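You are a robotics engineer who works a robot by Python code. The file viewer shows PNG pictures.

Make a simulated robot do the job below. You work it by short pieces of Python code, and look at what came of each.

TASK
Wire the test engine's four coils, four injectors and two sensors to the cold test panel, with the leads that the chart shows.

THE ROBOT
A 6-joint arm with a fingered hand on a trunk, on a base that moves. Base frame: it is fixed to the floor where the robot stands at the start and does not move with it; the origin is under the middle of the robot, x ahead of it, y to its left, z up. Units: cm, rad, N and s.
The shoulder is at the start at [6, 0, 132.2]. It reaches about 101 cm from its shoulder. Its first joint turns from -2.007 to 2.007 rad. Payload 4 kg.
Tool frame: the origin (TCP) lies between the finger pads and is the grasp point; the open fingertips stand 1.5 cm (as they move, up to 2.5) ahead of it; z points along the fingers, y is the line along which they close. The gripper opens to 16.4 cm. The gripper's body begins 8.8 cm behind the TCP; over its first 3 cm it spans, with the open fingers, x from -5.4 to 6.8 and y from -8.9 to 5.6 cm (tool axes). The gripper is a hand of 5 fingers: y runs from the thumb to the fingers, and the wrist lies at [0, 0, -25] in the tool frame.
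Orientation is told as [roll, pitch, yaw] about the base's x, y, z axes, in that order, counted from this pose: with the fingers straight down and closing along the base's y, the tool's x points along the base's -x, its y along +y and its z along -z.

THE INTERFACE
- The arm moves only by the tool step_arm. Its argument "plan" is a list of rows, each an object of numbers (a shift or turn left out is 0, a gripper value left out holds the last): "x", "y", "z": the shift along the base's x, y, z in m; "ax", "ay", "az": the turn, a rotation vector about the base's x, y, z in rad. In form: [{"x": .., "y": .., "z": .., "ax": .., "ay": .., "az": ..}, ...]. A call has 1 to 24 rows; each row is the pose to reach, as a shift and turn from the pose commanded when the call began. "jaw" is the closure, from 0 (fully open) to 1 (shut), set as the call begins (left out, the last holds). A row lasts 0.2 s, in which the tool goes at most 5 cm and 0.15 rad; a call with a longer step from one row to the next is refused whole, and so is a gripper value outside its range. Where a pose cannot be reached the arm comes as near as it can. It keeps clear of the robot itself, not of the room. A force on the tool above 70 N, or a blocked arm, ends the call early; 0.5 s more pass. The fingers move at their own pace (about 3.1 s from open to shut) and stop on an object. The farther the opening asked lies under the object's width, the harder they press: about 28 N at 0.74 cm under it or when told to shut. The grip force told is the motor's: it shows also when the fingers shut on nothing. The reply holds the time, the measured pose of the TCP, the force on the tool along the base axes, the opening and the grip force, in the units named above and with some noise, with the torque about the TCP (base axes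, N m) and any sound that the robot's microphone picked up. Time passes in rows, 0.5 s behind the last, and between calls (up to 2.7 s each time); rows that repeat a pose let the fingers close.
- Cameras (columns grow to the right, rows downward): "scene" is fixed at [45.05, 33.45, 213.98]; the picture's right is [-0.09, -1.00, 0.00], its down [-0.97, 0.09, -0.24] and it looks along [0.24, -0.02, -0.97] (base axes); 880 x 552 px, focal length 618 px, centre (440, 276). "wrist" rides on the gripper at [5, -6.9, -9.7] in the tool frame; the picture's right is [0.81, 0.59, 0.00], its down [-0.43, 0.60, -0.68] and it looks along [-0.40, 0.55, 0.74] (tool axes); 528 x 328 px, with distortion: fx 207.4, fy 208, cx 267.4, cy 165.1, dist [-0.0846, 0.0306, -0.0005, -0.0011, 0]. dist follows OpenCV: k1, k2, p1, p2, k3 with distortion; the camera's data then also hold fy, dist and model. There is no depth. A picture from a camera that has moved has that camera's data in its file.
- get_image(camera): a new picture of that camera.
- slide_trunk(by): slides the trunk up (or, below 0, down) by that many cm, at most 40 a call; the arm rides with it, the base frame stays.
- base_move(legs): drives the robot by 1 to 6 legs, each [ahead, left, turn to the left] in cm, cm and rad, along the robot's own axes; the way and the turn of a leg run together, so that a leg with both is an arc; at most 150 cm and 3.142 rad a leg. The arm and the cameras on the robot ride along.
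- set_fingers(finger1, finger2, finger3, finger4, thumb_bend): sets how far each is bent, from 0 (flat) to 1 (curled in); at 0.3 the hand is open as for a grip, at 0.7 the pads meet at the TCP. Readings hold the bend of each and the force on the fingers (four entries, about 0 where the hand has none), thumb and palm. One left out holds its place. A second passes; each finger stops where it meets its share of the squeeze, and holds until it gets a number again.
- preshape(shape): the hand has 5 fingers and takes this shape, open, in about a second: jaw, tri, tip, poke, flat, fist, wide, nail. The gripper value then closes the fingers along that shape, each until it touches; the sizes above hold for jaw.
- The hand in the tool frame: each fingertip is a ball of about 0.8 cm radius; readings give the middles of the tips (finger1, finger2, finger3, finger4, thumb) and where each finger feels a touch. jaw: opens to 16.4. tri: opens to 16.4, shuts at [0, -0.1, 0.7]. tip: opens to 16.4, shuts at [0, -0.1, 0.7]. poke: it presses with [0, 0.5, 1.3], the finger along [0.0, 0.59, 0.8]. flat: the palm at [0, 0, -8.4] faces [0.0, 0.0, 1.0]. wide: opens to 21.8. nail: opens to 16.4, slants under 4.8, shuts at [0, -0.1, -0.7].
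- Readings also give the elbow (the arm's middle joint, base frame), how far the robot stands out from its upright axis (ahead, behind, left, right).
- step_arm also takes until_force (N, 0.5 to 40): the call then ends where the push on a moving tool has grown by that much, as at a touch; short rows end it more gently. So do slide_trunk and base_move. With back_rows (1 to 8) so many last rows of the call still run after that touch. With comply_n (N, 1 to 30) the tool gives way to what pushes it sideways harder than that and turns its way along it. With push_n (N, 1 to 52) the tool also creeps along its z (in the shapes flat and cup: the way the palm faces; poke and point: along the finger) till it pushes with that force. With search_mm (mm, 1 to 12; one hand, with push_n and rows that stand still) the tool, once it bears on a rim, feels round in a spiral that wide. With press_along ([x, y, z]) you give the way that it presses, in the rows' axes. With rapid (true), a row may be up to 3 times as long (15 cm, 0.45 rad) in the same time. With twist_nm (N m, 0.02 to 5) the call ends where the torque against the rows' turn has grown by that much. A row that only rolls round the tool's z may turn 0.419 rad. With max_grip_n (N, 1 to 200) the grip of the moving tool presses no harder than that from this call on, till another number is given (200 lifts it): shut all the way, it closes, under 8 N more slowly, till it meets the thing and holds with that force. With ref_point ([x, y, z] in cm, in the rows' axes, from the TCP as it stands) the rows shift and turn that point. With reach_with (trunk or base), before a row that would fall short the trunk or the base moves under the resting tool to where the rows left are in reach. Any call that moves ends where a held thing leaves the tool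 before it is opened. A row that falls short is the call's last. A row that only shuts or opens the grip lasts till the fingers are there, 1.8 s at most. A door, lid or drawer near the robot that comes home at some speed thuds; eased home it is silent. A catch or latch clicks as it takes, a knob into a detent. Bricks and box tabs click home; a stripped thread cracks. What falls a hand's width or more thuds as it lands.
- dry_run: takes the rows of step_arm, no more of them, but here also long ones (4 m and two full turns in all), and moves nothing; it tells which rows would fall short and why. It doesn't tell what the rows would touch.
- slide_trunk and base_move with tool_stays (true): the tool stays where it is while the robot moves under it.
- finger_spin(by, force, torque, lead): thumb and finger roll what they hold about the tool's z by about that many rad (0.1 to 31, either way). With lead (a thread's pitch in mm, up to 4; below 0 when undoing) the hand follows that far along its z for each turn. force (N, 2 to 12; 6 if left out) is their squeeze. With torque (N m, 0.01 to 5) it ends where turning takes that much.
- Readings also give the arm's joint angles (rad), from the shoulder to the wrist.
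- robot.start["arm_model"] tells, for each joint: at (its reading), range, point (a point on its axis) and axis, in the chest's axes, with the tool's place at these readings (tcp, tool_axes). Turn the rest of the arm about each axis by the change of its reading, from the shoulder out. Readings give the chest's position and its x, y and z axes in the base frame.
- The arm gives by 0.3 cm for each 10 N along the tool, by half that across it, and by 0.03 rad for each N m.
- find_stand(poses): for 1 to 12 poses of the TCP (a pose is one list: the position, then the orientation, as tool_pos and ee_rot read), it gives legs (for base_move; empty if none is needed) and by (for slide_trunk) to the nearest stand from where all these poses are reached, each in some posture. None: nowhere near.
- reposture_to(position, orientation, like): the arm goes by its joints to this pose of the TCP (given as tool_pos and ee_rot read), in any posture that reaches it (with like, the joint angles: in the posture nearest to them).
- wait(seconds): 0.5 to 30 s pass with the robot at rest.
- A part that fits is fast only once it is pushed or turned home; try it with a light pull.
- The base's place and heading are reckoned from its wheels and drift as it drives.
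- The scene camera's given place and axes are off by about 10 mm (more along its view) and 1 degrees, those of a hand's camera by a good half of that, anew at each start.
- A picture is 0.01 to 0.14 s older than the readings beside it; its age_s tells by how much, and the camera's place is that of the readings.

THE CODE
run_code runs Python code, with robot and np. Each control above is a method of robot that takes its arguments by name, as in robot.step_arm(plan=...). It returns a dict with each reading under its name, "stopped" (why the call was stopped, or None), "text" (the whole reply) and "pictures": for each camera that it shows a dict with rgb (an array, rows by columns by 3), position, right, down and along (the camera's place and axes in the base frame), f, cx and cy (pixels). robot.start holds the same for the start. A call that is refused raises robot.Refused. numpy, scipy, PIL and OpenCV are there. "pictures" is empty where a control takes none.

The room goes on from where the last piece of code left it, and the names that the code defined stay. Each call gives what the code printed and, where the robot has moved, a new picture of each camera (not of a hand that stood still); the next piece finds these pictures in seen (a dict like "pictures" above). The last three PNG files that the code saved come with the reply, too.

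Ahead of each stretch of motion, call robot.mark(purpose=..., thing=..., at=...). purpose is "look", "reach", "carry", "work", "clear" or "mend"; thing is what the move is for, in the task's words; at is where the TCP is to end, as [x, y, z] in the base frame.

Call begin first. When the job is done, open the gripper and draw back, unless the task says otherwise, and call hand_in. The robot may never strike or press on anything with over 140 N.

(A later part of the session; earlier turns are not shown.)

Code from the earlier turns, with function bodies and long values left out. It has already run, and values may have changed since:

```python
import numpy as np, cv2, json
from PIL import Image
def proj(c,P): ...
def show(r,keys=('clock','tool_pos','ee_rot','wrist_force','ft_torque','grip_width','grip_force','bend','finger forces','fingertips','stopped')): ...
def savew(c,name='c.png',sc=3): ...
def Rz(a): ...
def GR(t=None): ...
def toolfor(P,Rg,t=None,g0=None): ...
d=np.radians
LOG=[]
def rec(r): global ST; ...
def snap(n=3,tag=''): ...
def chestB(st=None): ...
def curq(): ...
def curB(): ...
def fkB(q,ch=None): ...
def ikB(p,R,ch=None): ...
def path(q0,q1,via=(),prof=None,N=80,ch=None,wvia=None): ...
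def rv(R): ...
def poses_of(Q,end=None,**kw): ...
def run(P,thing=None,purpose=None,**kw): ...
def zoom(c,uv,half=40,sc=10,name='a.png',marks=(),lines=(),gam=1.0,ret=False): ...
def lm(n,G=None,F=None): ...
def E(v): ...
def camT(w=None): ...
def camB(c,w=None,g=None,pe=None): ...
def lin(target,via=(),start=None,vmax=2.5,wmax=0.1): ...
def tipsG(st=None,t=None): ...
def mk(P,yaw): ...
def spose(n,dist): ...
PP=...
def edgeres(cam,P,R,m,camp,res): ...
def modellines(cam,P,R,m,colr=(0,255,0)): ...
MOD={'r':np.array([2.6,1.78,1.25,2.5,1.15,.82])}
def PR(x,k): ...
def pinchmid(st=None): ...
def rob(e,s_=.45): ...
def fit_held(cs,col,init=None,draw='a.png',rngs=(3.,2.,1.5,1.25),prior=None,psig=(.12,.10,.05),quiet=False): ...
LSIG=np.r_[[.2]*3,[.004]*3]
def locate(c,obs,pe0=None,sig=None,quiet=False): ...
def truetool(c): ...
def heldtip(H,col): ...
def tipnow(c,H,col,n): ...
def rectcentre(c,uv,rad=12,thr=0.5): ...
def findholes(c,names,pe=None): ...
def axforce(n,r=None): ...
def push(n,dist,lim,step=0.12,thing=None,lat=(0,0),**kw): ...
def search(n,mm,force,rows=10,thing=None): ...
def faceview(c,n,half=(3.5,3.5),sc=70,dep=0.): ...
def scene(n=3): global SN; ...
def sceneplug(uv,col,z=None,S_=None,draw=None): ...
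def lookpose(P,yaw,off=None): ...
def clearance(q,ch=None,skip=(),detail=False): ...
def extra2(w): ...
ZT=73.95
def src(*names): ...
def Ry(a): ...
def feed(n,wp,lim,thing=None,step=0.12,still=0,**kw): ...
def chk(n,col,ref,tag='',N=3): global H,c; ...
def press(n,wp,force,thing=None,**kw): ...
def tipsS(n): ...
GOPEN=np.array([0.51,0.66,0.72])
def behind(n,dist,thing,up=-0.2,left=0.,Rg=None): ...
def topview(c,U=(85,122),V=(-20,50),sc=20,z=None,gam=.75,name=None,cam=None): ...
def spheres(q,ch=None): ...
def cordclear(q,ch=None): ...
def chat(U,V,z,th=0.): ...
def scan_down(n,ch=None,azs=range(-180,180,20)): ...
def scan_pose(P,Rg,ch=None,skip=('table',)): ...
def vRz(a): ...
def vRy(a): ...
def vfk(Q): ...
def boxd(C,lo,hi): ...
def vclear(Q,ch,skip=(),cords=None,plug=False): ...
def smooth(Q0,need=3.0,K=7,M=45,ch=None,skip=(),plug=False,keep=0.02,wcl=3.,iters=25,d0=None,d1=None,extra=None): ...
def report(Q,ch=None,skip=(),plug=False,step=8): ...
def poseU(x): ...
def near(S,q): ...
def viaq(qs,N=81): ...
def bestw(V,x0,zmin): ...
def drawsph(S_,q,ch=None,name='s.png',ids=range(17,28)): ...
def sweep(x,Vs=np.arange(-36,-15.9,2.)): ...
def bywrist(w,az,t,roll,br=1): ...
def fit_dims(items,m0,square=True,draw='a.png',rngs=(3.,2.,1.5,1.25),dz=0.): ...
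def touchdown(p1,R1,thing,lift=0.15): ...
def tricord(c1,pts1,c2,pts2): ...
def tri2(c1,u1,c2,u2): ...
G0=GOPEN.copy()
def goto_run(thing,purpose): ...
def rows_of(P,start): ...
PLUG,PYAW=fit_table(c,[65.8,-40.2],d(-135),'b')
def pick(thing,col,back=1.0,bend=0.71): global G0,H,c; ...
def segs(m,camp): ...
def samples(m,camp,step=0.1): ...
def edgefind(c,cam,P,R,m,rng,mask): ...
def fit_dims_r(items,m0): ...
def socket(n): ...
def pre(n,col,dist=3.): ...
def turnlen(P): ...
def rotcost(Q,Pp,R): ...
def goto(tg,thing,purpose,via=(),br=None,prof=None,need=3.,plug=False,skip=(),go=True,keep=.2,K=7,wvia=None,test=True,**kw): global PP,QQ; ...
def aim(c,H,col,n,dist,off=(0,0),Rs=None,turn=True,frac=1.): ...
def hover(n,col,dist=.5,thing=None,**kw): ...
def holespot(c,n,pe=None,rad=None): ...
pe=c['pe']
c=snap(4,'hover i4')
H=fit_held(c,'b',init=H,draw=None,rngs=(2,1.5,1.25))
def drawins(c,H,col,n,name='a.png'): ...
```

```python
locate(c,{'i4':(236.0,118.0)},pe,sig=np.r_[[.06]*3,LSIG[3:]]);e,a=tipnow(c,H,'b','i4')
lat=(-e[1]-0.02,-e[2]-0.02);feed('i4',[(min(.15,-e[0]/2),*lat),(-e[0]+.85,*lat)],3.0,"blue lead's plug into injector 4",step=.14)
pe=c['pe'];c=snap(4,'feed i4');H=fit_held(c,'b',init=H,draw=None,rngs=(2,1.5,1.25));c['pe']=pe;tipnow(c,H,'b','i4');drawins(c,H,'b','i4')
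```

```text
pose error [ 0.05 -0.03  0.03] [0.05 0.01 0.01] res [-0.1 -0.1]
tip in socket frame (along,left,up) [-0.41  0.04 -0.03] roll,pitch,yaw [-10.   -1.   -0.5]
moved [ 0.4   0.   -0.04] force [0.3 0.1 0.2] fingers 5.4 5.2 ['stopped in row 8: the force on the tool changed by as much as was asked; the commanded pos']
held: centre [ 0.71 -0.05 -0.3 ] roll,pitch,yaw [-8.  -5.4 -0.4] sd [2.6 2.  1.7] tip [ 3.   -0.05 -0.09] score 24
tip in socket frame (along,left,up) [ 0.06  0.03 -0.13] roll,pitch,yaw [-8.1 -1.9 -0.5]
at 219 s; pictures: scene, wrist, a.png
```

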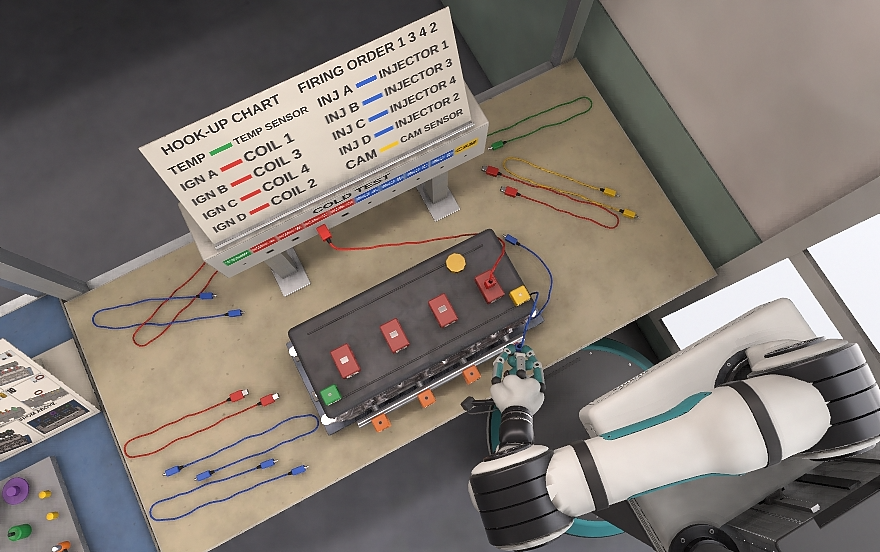

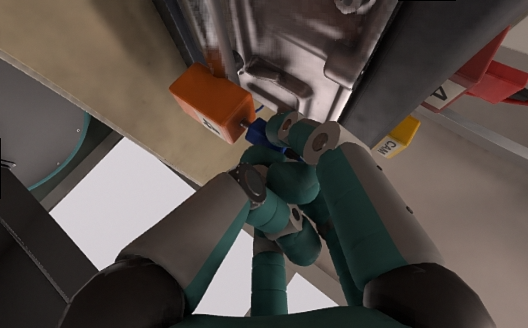

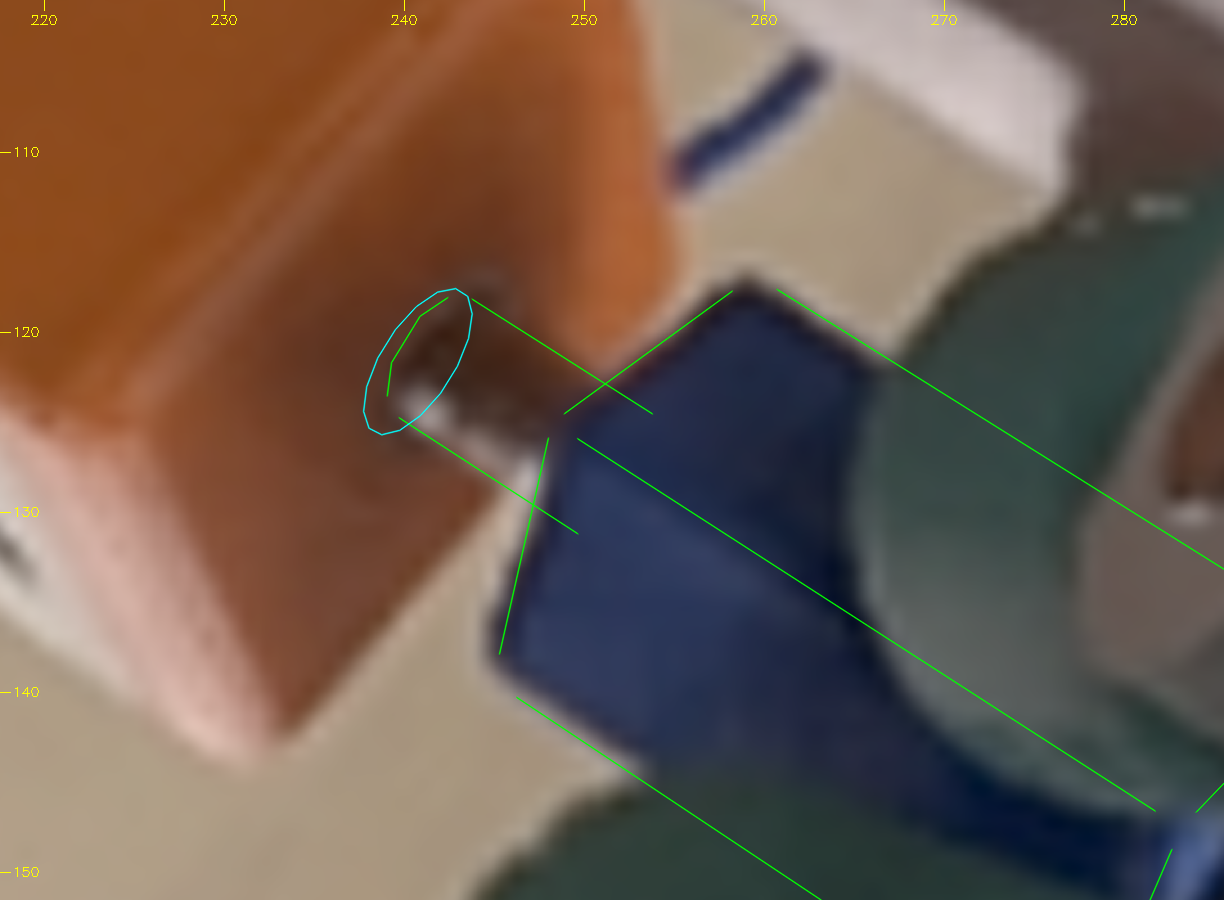

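```python
feed('i4',[(1.2,0,0.03)],6.0,"blue lead's plug into injector 4",step=.14)
pe=c['pe'];c=snap(4,'feed i4');H=fit_held(c,'b',init=H,draw=None,rngs=(3,2,1.5,1.25));c['pe']=pe;tipnow(c,H,'b','i4');drawins(c,H,'b','i4')
```

```text
moved [ 0.33 -0.08 -0.03] force [-3.3  0.4 -0.2] fingers 5.7 5.4 ['stopped in row 5: the force on the tool changed by as much as was asked; the commanded pos']
held: centre [ 0.7  -0.04 -0.44] roll,pitch,yaw [-2.8 -8.6 -1.3] sd [2.7 1.9 1.6] tip [ 2.97 -0.08 -0.1 ] score 29
tip in socket frame (along,left,up) [ 0.26  0.1  -0.22] roll,pitch,yaw [-2.9 -4.9 -1.6]
at 220 s; pictures: scene, wrist, a.png
```

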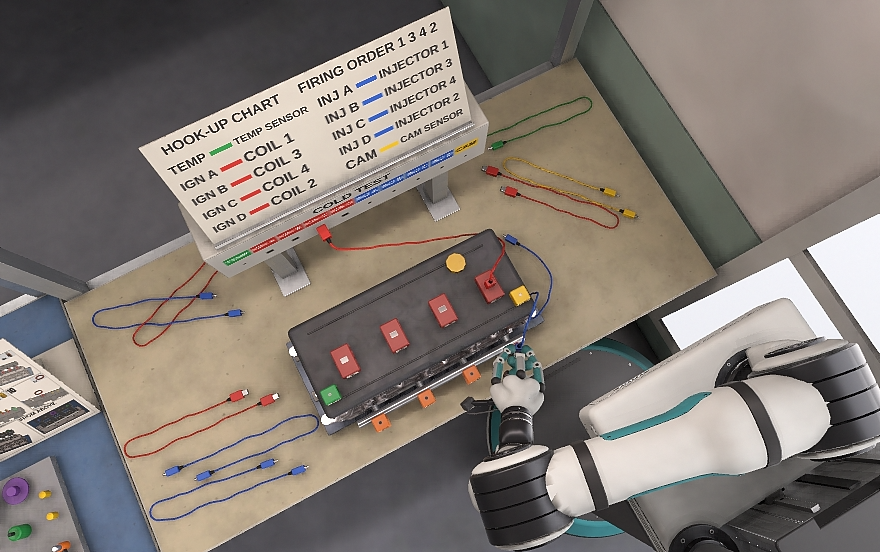

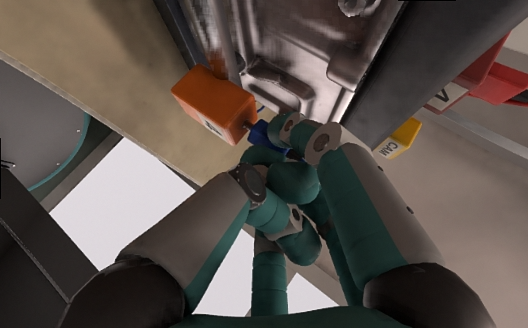

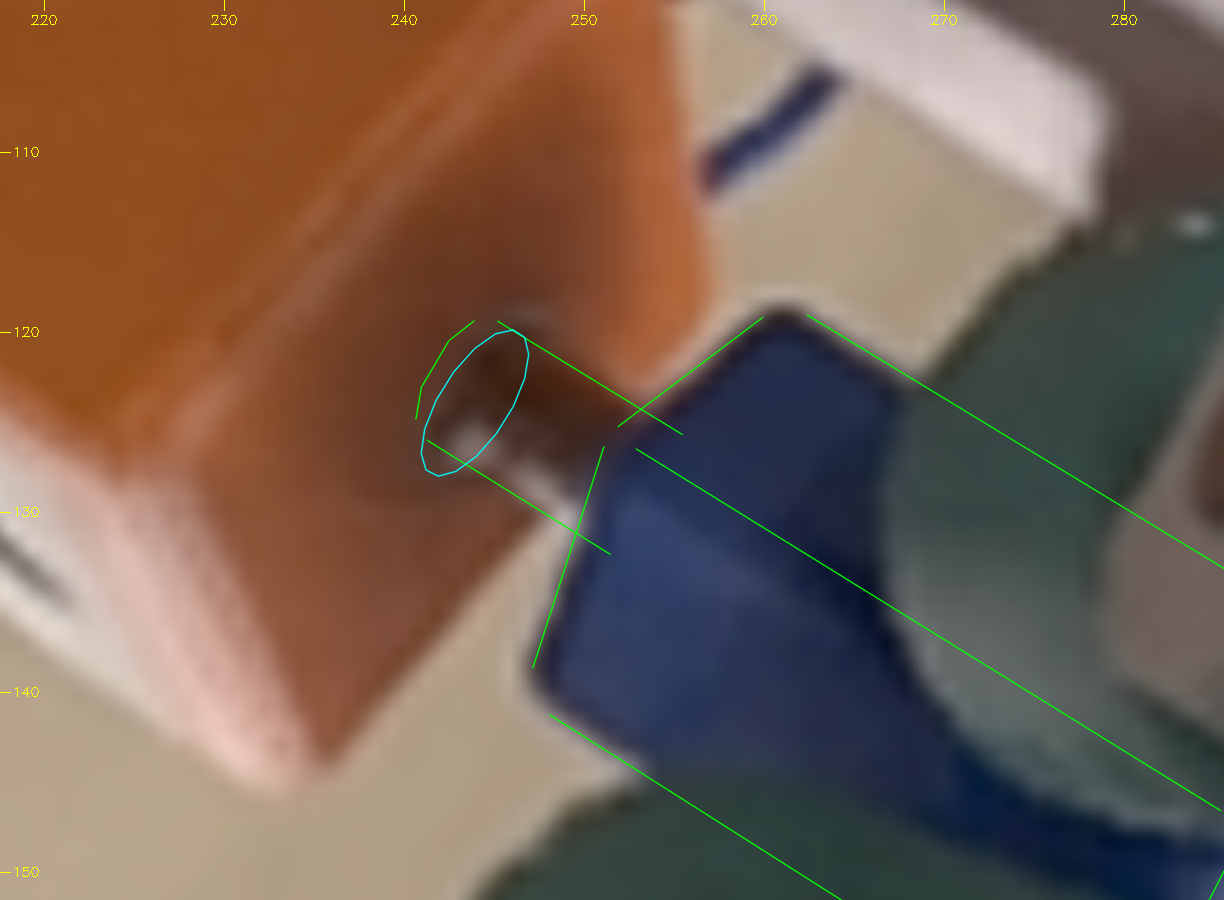

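```python
def look(n,col,tag='feed',rngs=(3,2,1.5,1.25)):
    global c,H
    pe=c.get('pe');c=snap(4,tag+' '+n);H=fit_held(c,col,init=H,draw=None,rngs=rngs);c['pe']=pe;e=tipnow(c,H,col,n);drawins(c,H,col,n);return e
press('i4',[(0,0.0,.1),(0,0.02,.2),(0,0.02,.3),(0,0.02,.33),(0,0.02,.33),(0,0.02,.33)],4.0,"blue lead's plug into injector 4")
look('i4','b');
```

```text
moved [0.18 0.08 0.43] force [-4.9  0.7 -0.2] fingers 6.1 6.2 ['mean force: [0.34, -0.21, 2.97]']
held: centre [ 0.69  0.03 -0.66] roll,pitch,yaw [ 2.8 -6.6 -0.3] sd [2.6 2.  1.6] tip [ 2.98  0.01 -0.4 ] score 26
tip in socket frame (along,left,up) [ 0.36  0.22 -0.18] roll,pitch,yaw [ 2.7 -2.9 -0.7]
at 222 s; pictures: scene, wrist, a.png
```

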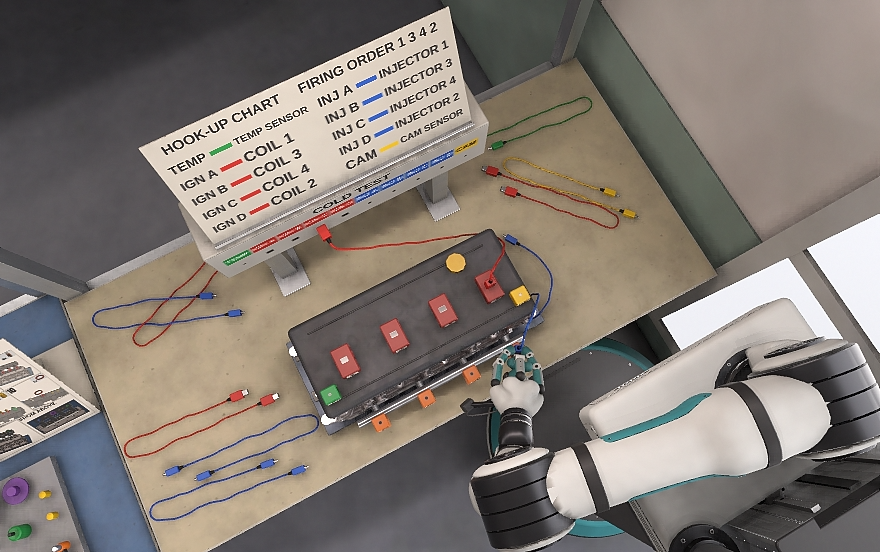

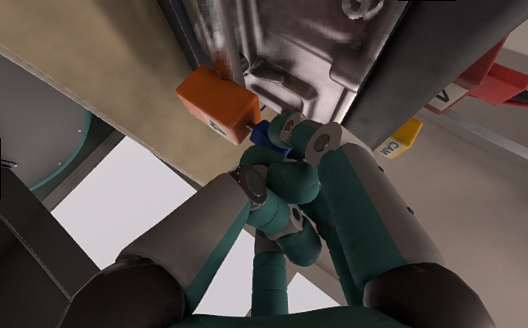

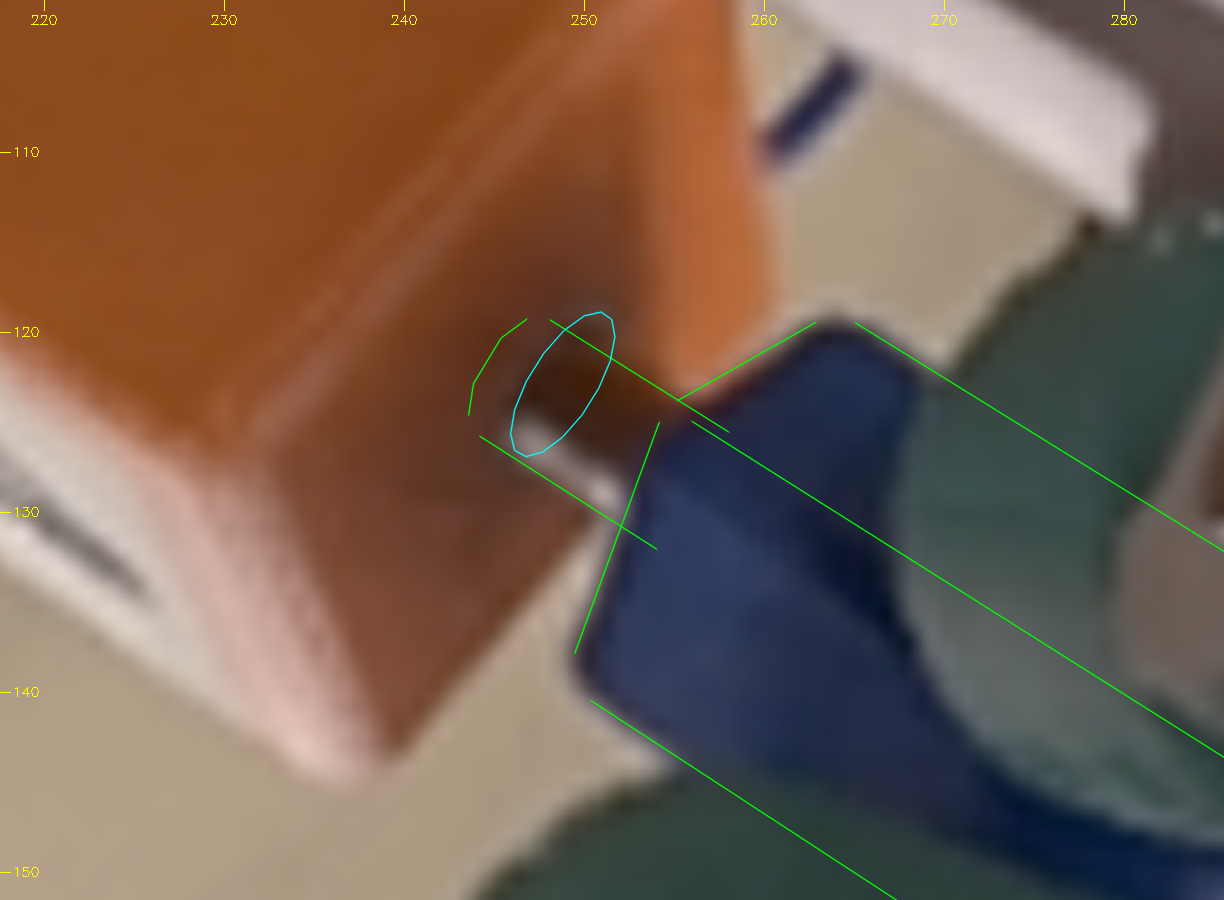

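```python
ims=[]
ref=LOG[-4];g0=cv2.cvtColor(ref['rgb'],cv2.COLOR_RGB2GRAY).astype(np.float32)
def align(l,ref,box,init):
    """affine map from the reference picture to picture l, on the patch box"""
    x0,y0,x1,y1=box;T=np.sqrt(ref['rgb'][y0:y1,x0:x1].astype(np.float32)).mean(2);I=np.sqrt(l['rgb'].astype(np.float32)).mean(2)
    W=np.array([[1,0,x0+init[0]],[0,1,y0+init[1]]],np.float32);cc,W=cv2.findTransformECC(T,I,W,cv2.MOTION_AFFINE,(3,100,1e-6),None,3)
    return lambda p:W@[p[0]-x0,p[1]-y0,1.],cc
for l,ini in zip(LOG[-4:],[(0,0),(6,4),(8,5),(13,5)]):
    f_,cc=align(l,ref,(180,62,236,142),ini);h=f_((236,118.0));print(l['tag'],h.round(1),round(cc,3),np.array(l['st']['fingertips'])[[0,2]].round(2).tolist())
    ims.append(zoom(l,h+[14,6],(26,18),13,None,ret=True,gam=.55,marks=[h]))
Image.fromarray(np.vstack([np.hstack(ims[:2]),np.hstack(ims[2:])])).save('a.png')
zoom(c,(268,135),(45,32),12,'b.png',gam=.55)
```

```text
hover i4 [235.9 118. ] 1.0 [[1.08, -0.54, 0.86], [-0.87, 1.04, 0.96]]
feed i4 [241.6 121.3] 0.994 [[1.3, -0.36, 0.89], [-0.87, 1.04, 0.96]]
feed i4 [243.7 122.9] 0.993 [[1.16, -0.22, 0.88], [-0.82, 1.25, 1.12]]
feed i4 [247.1 122.8] 0.988 [[1.16, -0.22, 0.88], [-0.82, 1.25, 1.12]]
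at 222 s; pictures: a.png, b.png
```

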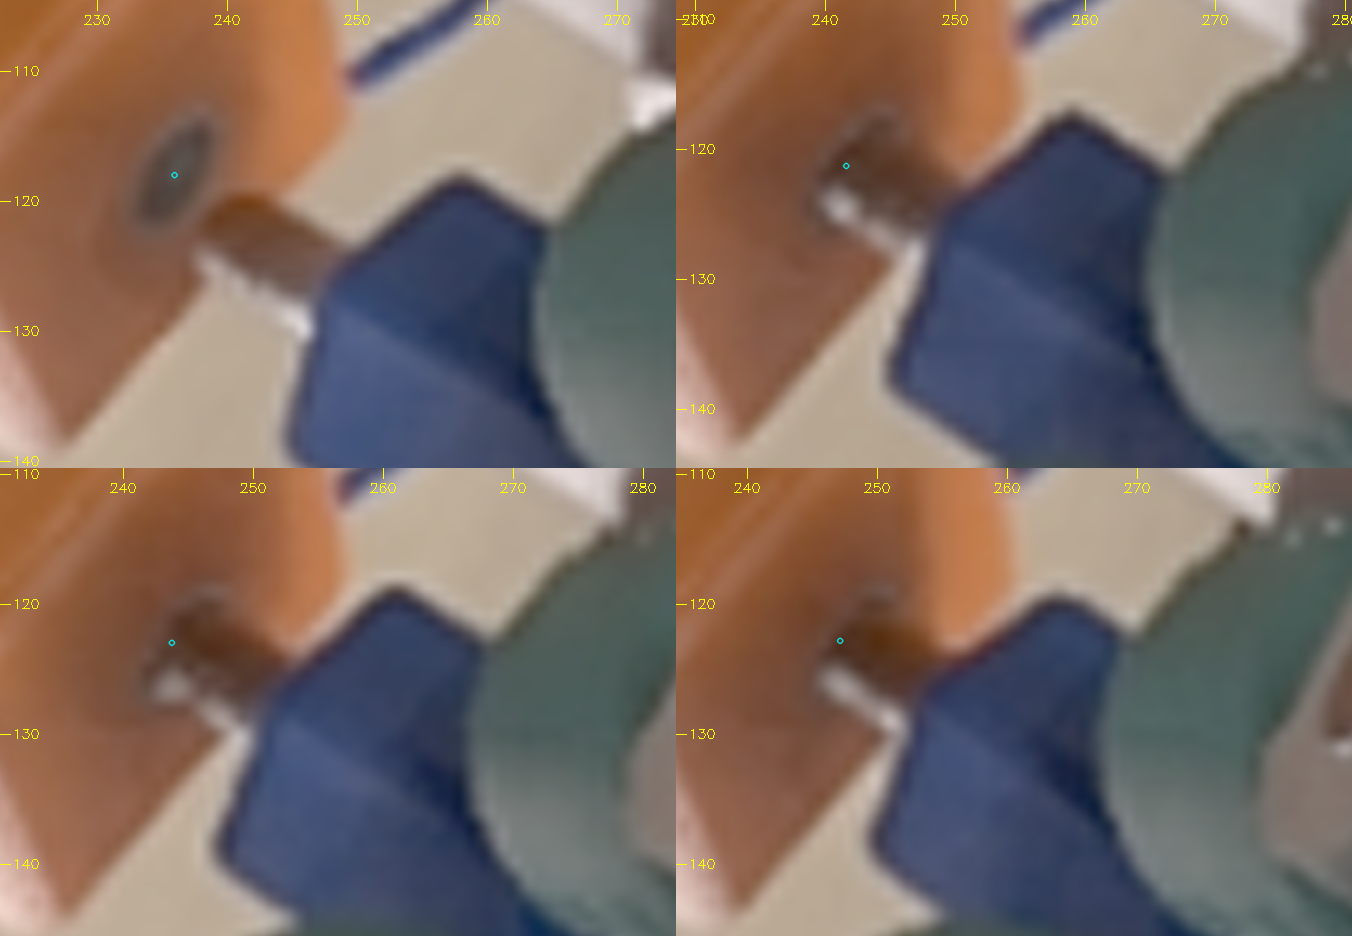

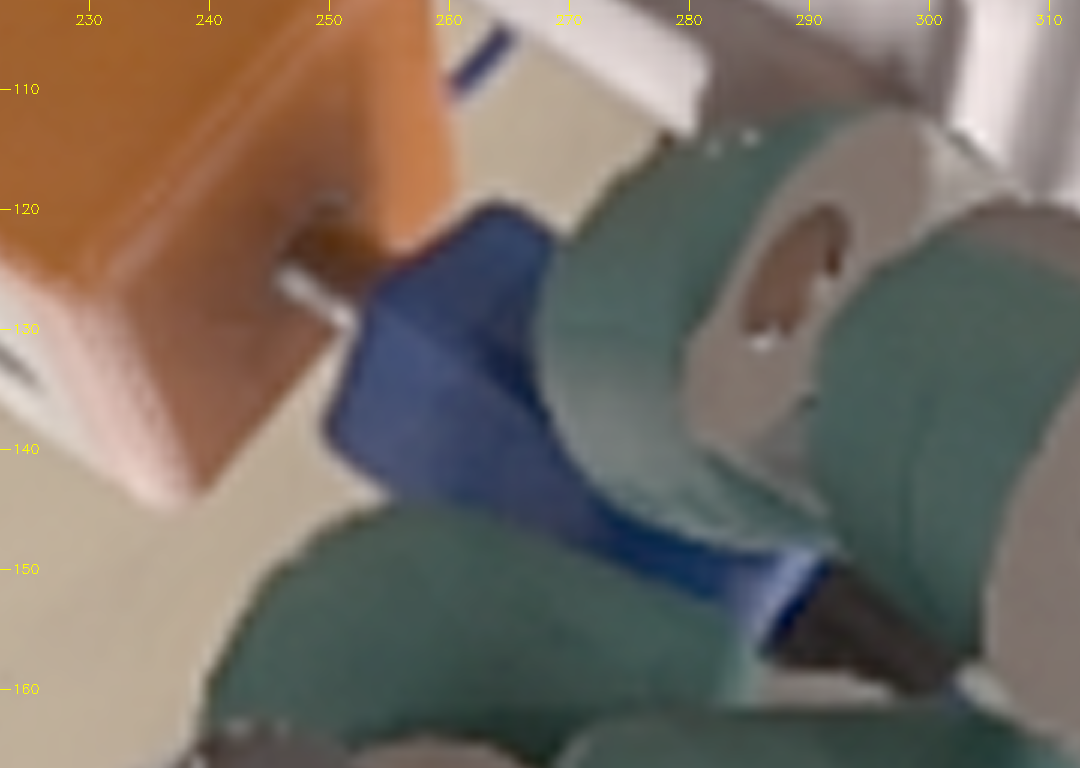

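```python
circ=lambda r,n=8,a0=0.,c0=(0,0):[(0,c0[0]+r*np.cos(a0+2*np.pi*k/n),c0[1]+r*np.sin(a0+2*np.pi*k/n)) for k in range(n+1)]
press('i4',circ(.22,8,np.pi*.75,(-.05,-.05))+[(0,-.05,-.05)]*3,3.5,"blue lead's plug into injector 4")
look('i4','b');f_,cc=align(c,ref,(180,62,236,142),(13,5));h=f_((236,118.));fc=proj(camT(),H[0]+H[1][:,0]*MOD['b'][0]/2);print(h.round(1),(fc-h).round(1))
```

```text
moved [-0.16 -0.23 -0.06] force [-4.1  1.5  0.8] fingers 6.2 5.9 ['mean force: [-0.39, 0.11, 2.99]']
held: centre [ 0.63  0.01 -0.56] roll,pitch,yaw [-0.3 -4.4  1.4] sd [3.1 2.1 1.7] tip [ 2.92  0.07 -0.38] score 24
tip in socket frame (along,left,up) [ 0.24  0.05 -0.21] roll,pitch,yaw [-0.4 -0.8  1. ]
[247.9 124.1] [8.3 5.3]
at 225 s; pictures: scene, wrist, a.png
```

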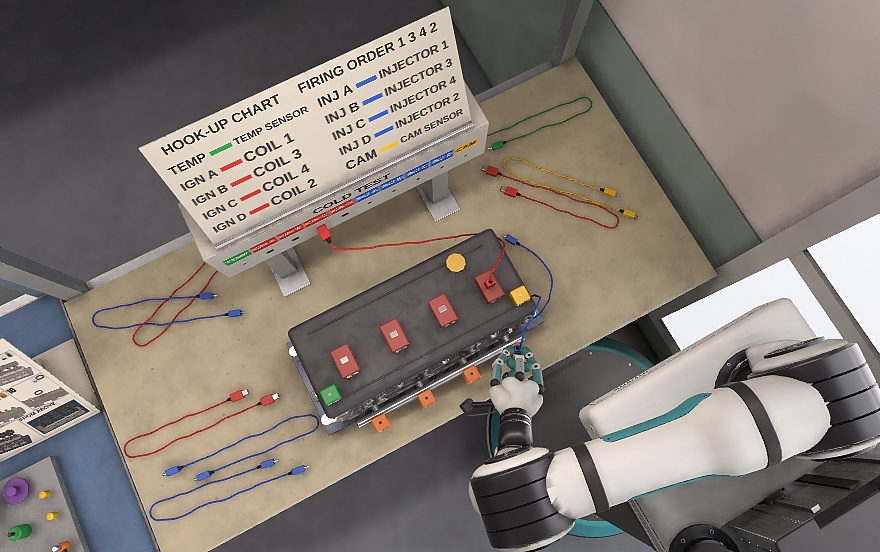

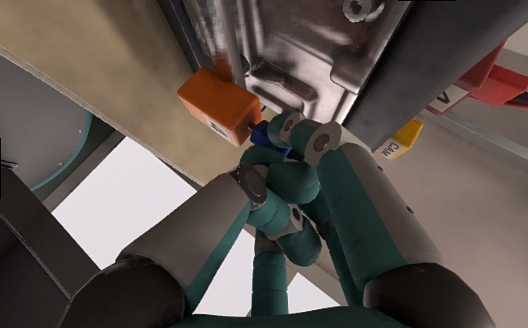

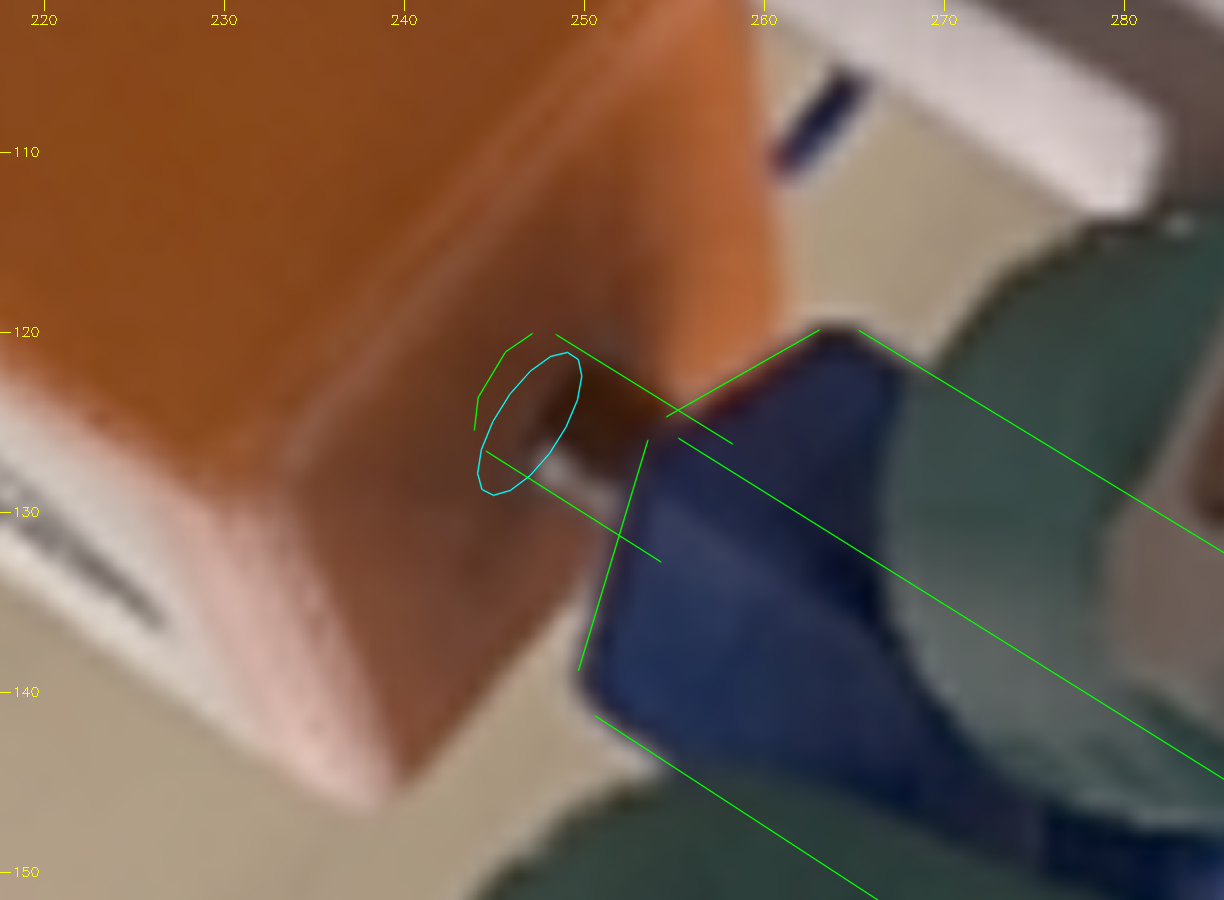

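```python
feed('i4',[(0.7,0.05,0.05)],6.0,"blue lead's plug into injector 4",step=.12,still=1)
look('i4','b');f_,cc=align(c,ref,(180,62,236,142),(16,8));h=f_((236,118.));fc=proj(camT(),H[0]+H[1][:,0]*MOD['b'][0]/2);print(h.round(1),(fc-h).round(1))
```

```text
moved [0.85 0.1  0.16] force [-5.   0.4 -0.3] fingers 6.3 6.0 []
held: centre [ 0.45 -0.01 -0.49] roll,pitch,yaw [-4.  -0.9  2.6] sd [3.3 2.7 2. ] tip [ 2.75  0.09 -0.46] score 14
tip in socket frame (along,left,up) [ 0.73  0.15 -0.11] roll,pitch,yaw [-3.9  2.8  2.4]
[252.8 125. ] [6.4 6.1]
at 226 s; pictures: scene, wrist, a.png
```

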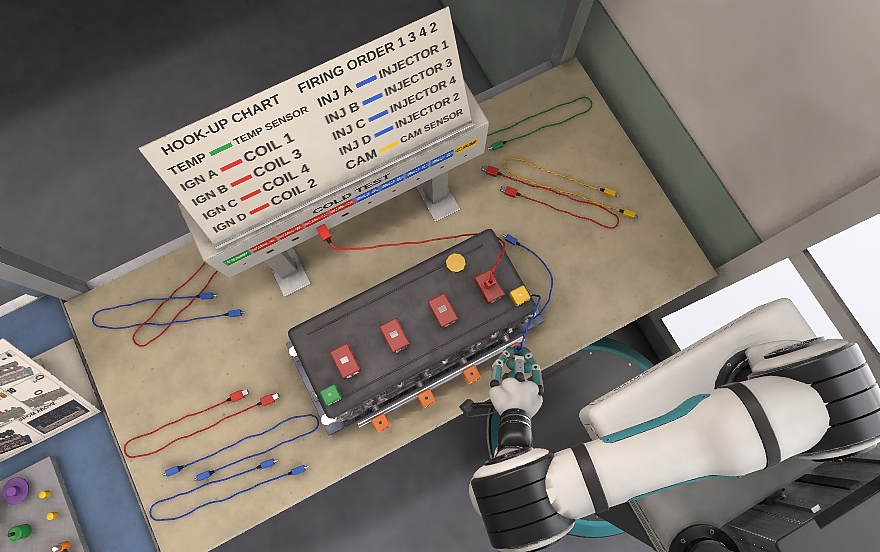

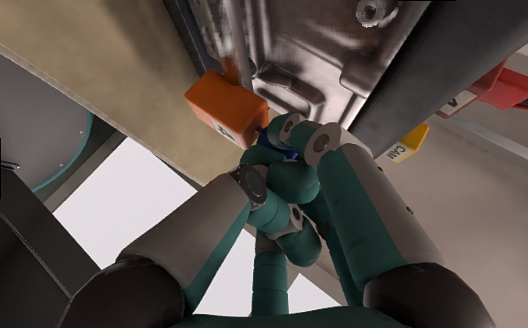

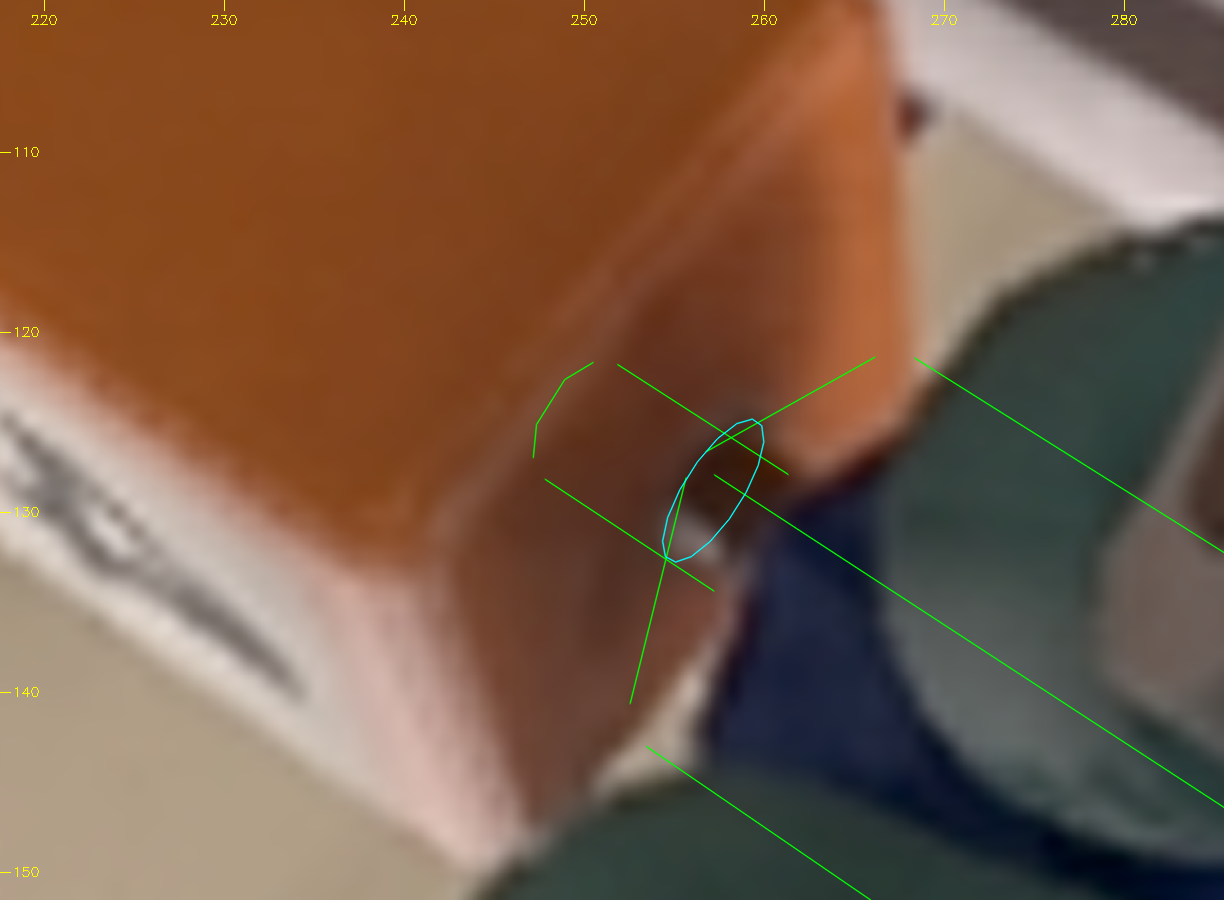

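```python
r=rec(robot.set_fingers(finger1=0.635,finger3=0.635));tipsS('i4');print(tipsG()[0])
GOPEN2=np.array([0.47,0.57,0.72])
def behind(n,dist,thing,up=-0.3,left=0.,Rg=None,g0=None):
    S_,Rs=socket(n);Rg=Rs if Rg is None else Rg
    p,R=toolfor(S_+Rs@[-dist,left,up],Rg,g0=GOPEN2 if g0 is None else g0);pe=c.get('pe',np.zeros(6));tg=(p-pe[:3],E(pe[3:]).T@R)
    return run(lin(tg,vmax=1.5,wmax=.08),thing,"reach")
r=behind('i4',4.5,"rear of the blue plug in injector 4");tipsS('i4');show(r,('finger forces',))
pe=c['pe'];c=snap(3,'behind i4');c['pe']=pe;zoom(c,(255,125),(56,40),10,'a.png',gam=.6,marks=[proj(camB(c,pe=pe),lm('i4')+[0,0,z]) for z in(0,3.3,4.5)])
```

```text
tips f1,f3,f2 (along,left,up) [[-2.16, -2.05, 0.58], [-2.25, 2.14, 0.7], [-1.8, -0.0, 3.14]]
[0.46 0.57 0.71]
tips f1,f3,f2 (along,left,up) [[-4.38, -2.16, -0.48], [-4.49, 2.03, -0.39], [-4.18, -0.1, 2.08]]
finger forces [0.0, 0.0, 0.0, 0.0, 0.0, 0.0]
>> joints allow a turn about the tool's z of: [2.094, -3.84]
at 229 s; pictures: scene, wrist, a.png
```

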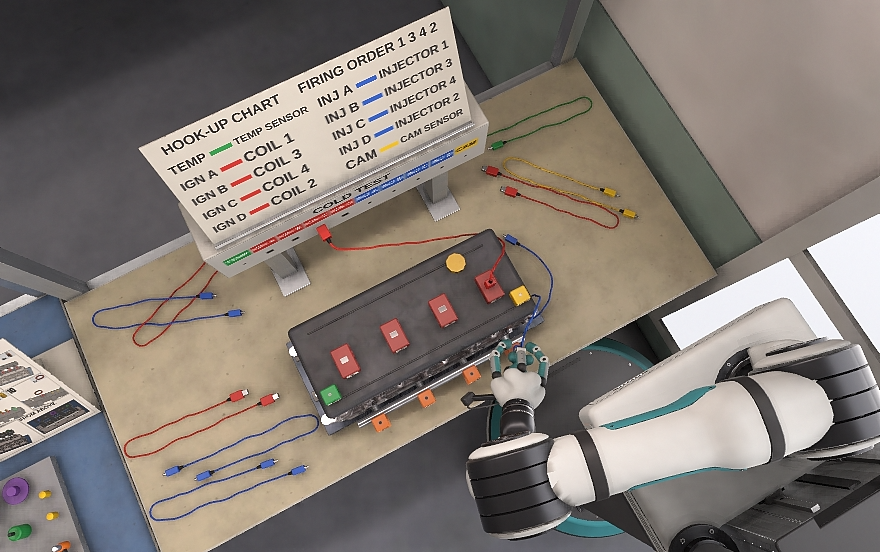

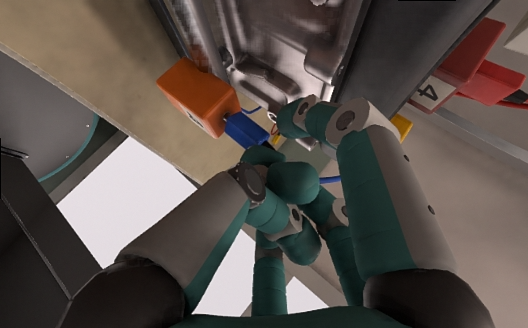

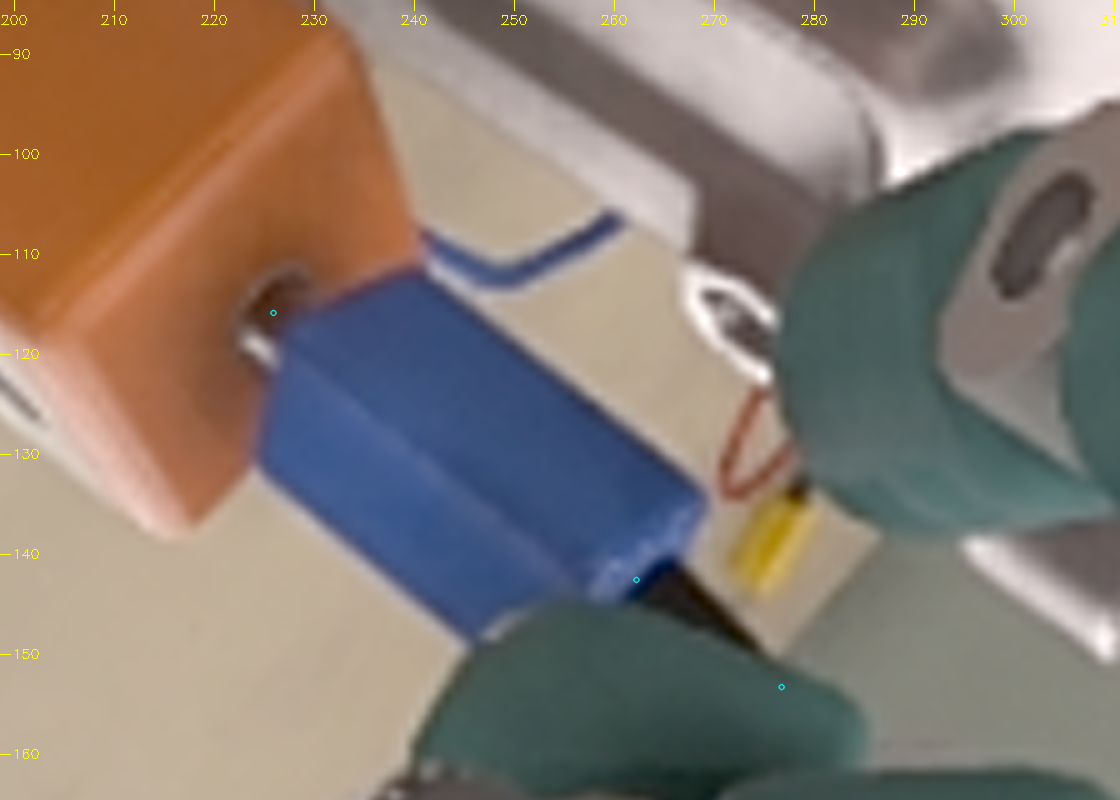

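```python
r=rec(robot.set_fingers(finger1=0.70,finger3=0.70));q=tipsS('i4');show(r,('finger forces',))
m_=q[:2].mean(0);lat=np.clip([-m_[1]+.05,0.05-m_[2]],-.25,.25)
feed('i4',[(0.3,*lat),(1.0,lat[0],lat[1]+.15),(1.7,lat[0],lat[1]+.3)],16,"blue lead's plug home in injector 4",step=.14);tipsS('i4')
pe=c['pe'];c=snap(2,'home i4');c['pe']=pe;zoom(c,(255,125),(56,40),10,'a.png',gam=.6)
```

```text
tips f1,f3,f2 (along,left,up) [[-3.88, -0.96, -0.34], [-4.02, 0.85, -0.24], [-4.1, -0.1, 2.11]]
finger forces [4.1, 0.0, 4.1, 0.1, 0.0, 0.1]
>> mean force: [-0.08, 0.0, 0.77]
>> touch: [[0.45, -0.15, 0.94], -, [-0.13, 0.42, 0.87], -, -]
moved [ 0.61 -0.05  0.37] force [-3.8 -1.9 -1.2] fingers 5.6 3.1 ['heard: snap', 'stopped in row 13: the force on the tool changed by as much as was asked; the commanded po']
tips f1,f3,f2 (along,left,up) [[-3.51, -0.82, 0.01], [-3.43, 1.04, 0.21], [-3.49, -0.14, 2.48]]
at 233 s; pictures: scene, wrist, a.png
```

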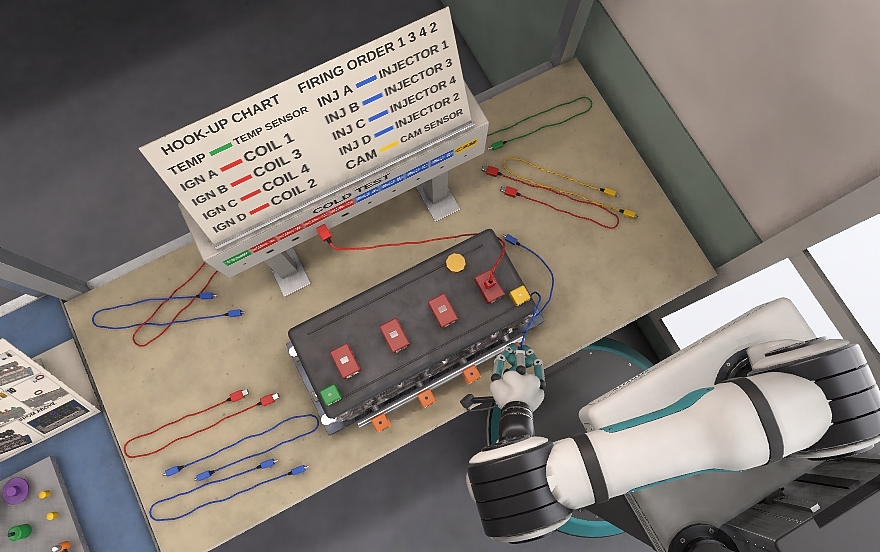

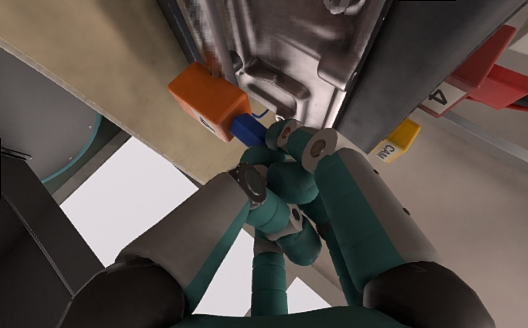

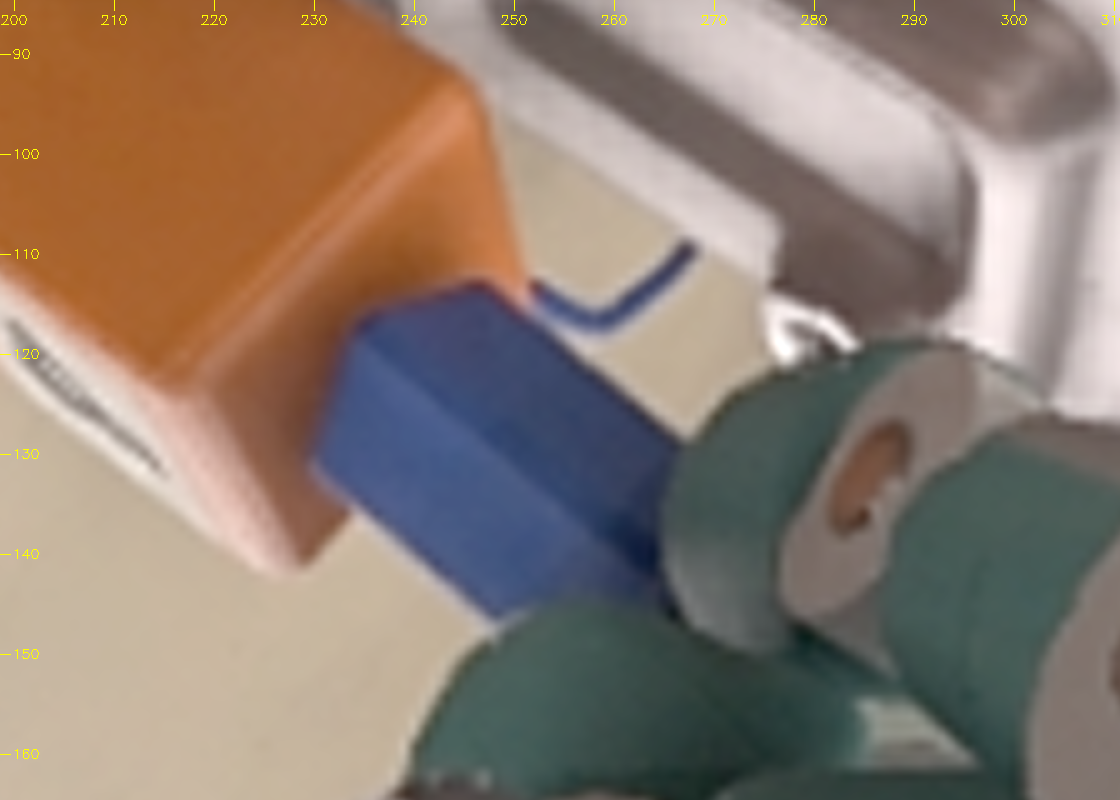

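```python
def release(thing,b=0.635):
    global G0
    robot.mark(purpose="clear",thing=thing,at=[float(v) for v in ST['tool_pos']])
    r=rec(robot.set_fingers(finger1=b,finger3=b));print('fingers',r['finger forces'],[l for l in r['text'].split('\n') if 'heard' in l]);G0=(GOPEN2 if b>.625 else GOPEN).copy()
release("blue plug in injector 4")
scene();PLUG,PYAW=sceneplug((511,240),'b',draw='s.png')
tg=toolfor(*lookpose(PLUG,PYAW));print([q.round(2) for q in ikB(*tg)],curq().round(2))
for yw in(PYAW,PYAW+d(10)):
    q=ikB(*toolfor(PLUG*[1,1,0]+[0,0,ZT+1]-Rz(yw)[:,0],Rz(yw)))[1];cl=vclear(q,chestB(),('table',))[0];print(cl.min().round(2),cl.argmin(),cl[[4,5,6,20,21,26]].round(1))
print('INJC',scan_pose(*spose('pINJC',2.9)))
```

```text
fingers [0.0, 0.1, 0.0, 0.1, 0.0, 0.0] []
scene plug [ 84.93 -21.69  74.75] yaw 30
[array([0.19, 1.58, 1.75, 2.57, 0.8 , 0.46]), array([ 0.19,  1.58,  1.75, -0.57, -0.8 , -2.68])] [-1.35  1.49  1.87  1.81 -0.86  0.9 ]
-0.7 5 [-0.3 -0.7  0.9  5.   4.6  9.4]
0.04 5 [ 0.1  0.   1.1  6.5  5.5 11.4]
INJC [(0.56, [-0.46, 0.92, 1.89, -2.31, 0.38, 0.22], (2.33, 'panel')), (0.08, [-0.46, 0.92, 1.89, 0.83, -0.38, -2.92], (2.33, 'panel'))]
at 234 s; pictures: scene, wrist, s.png
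```

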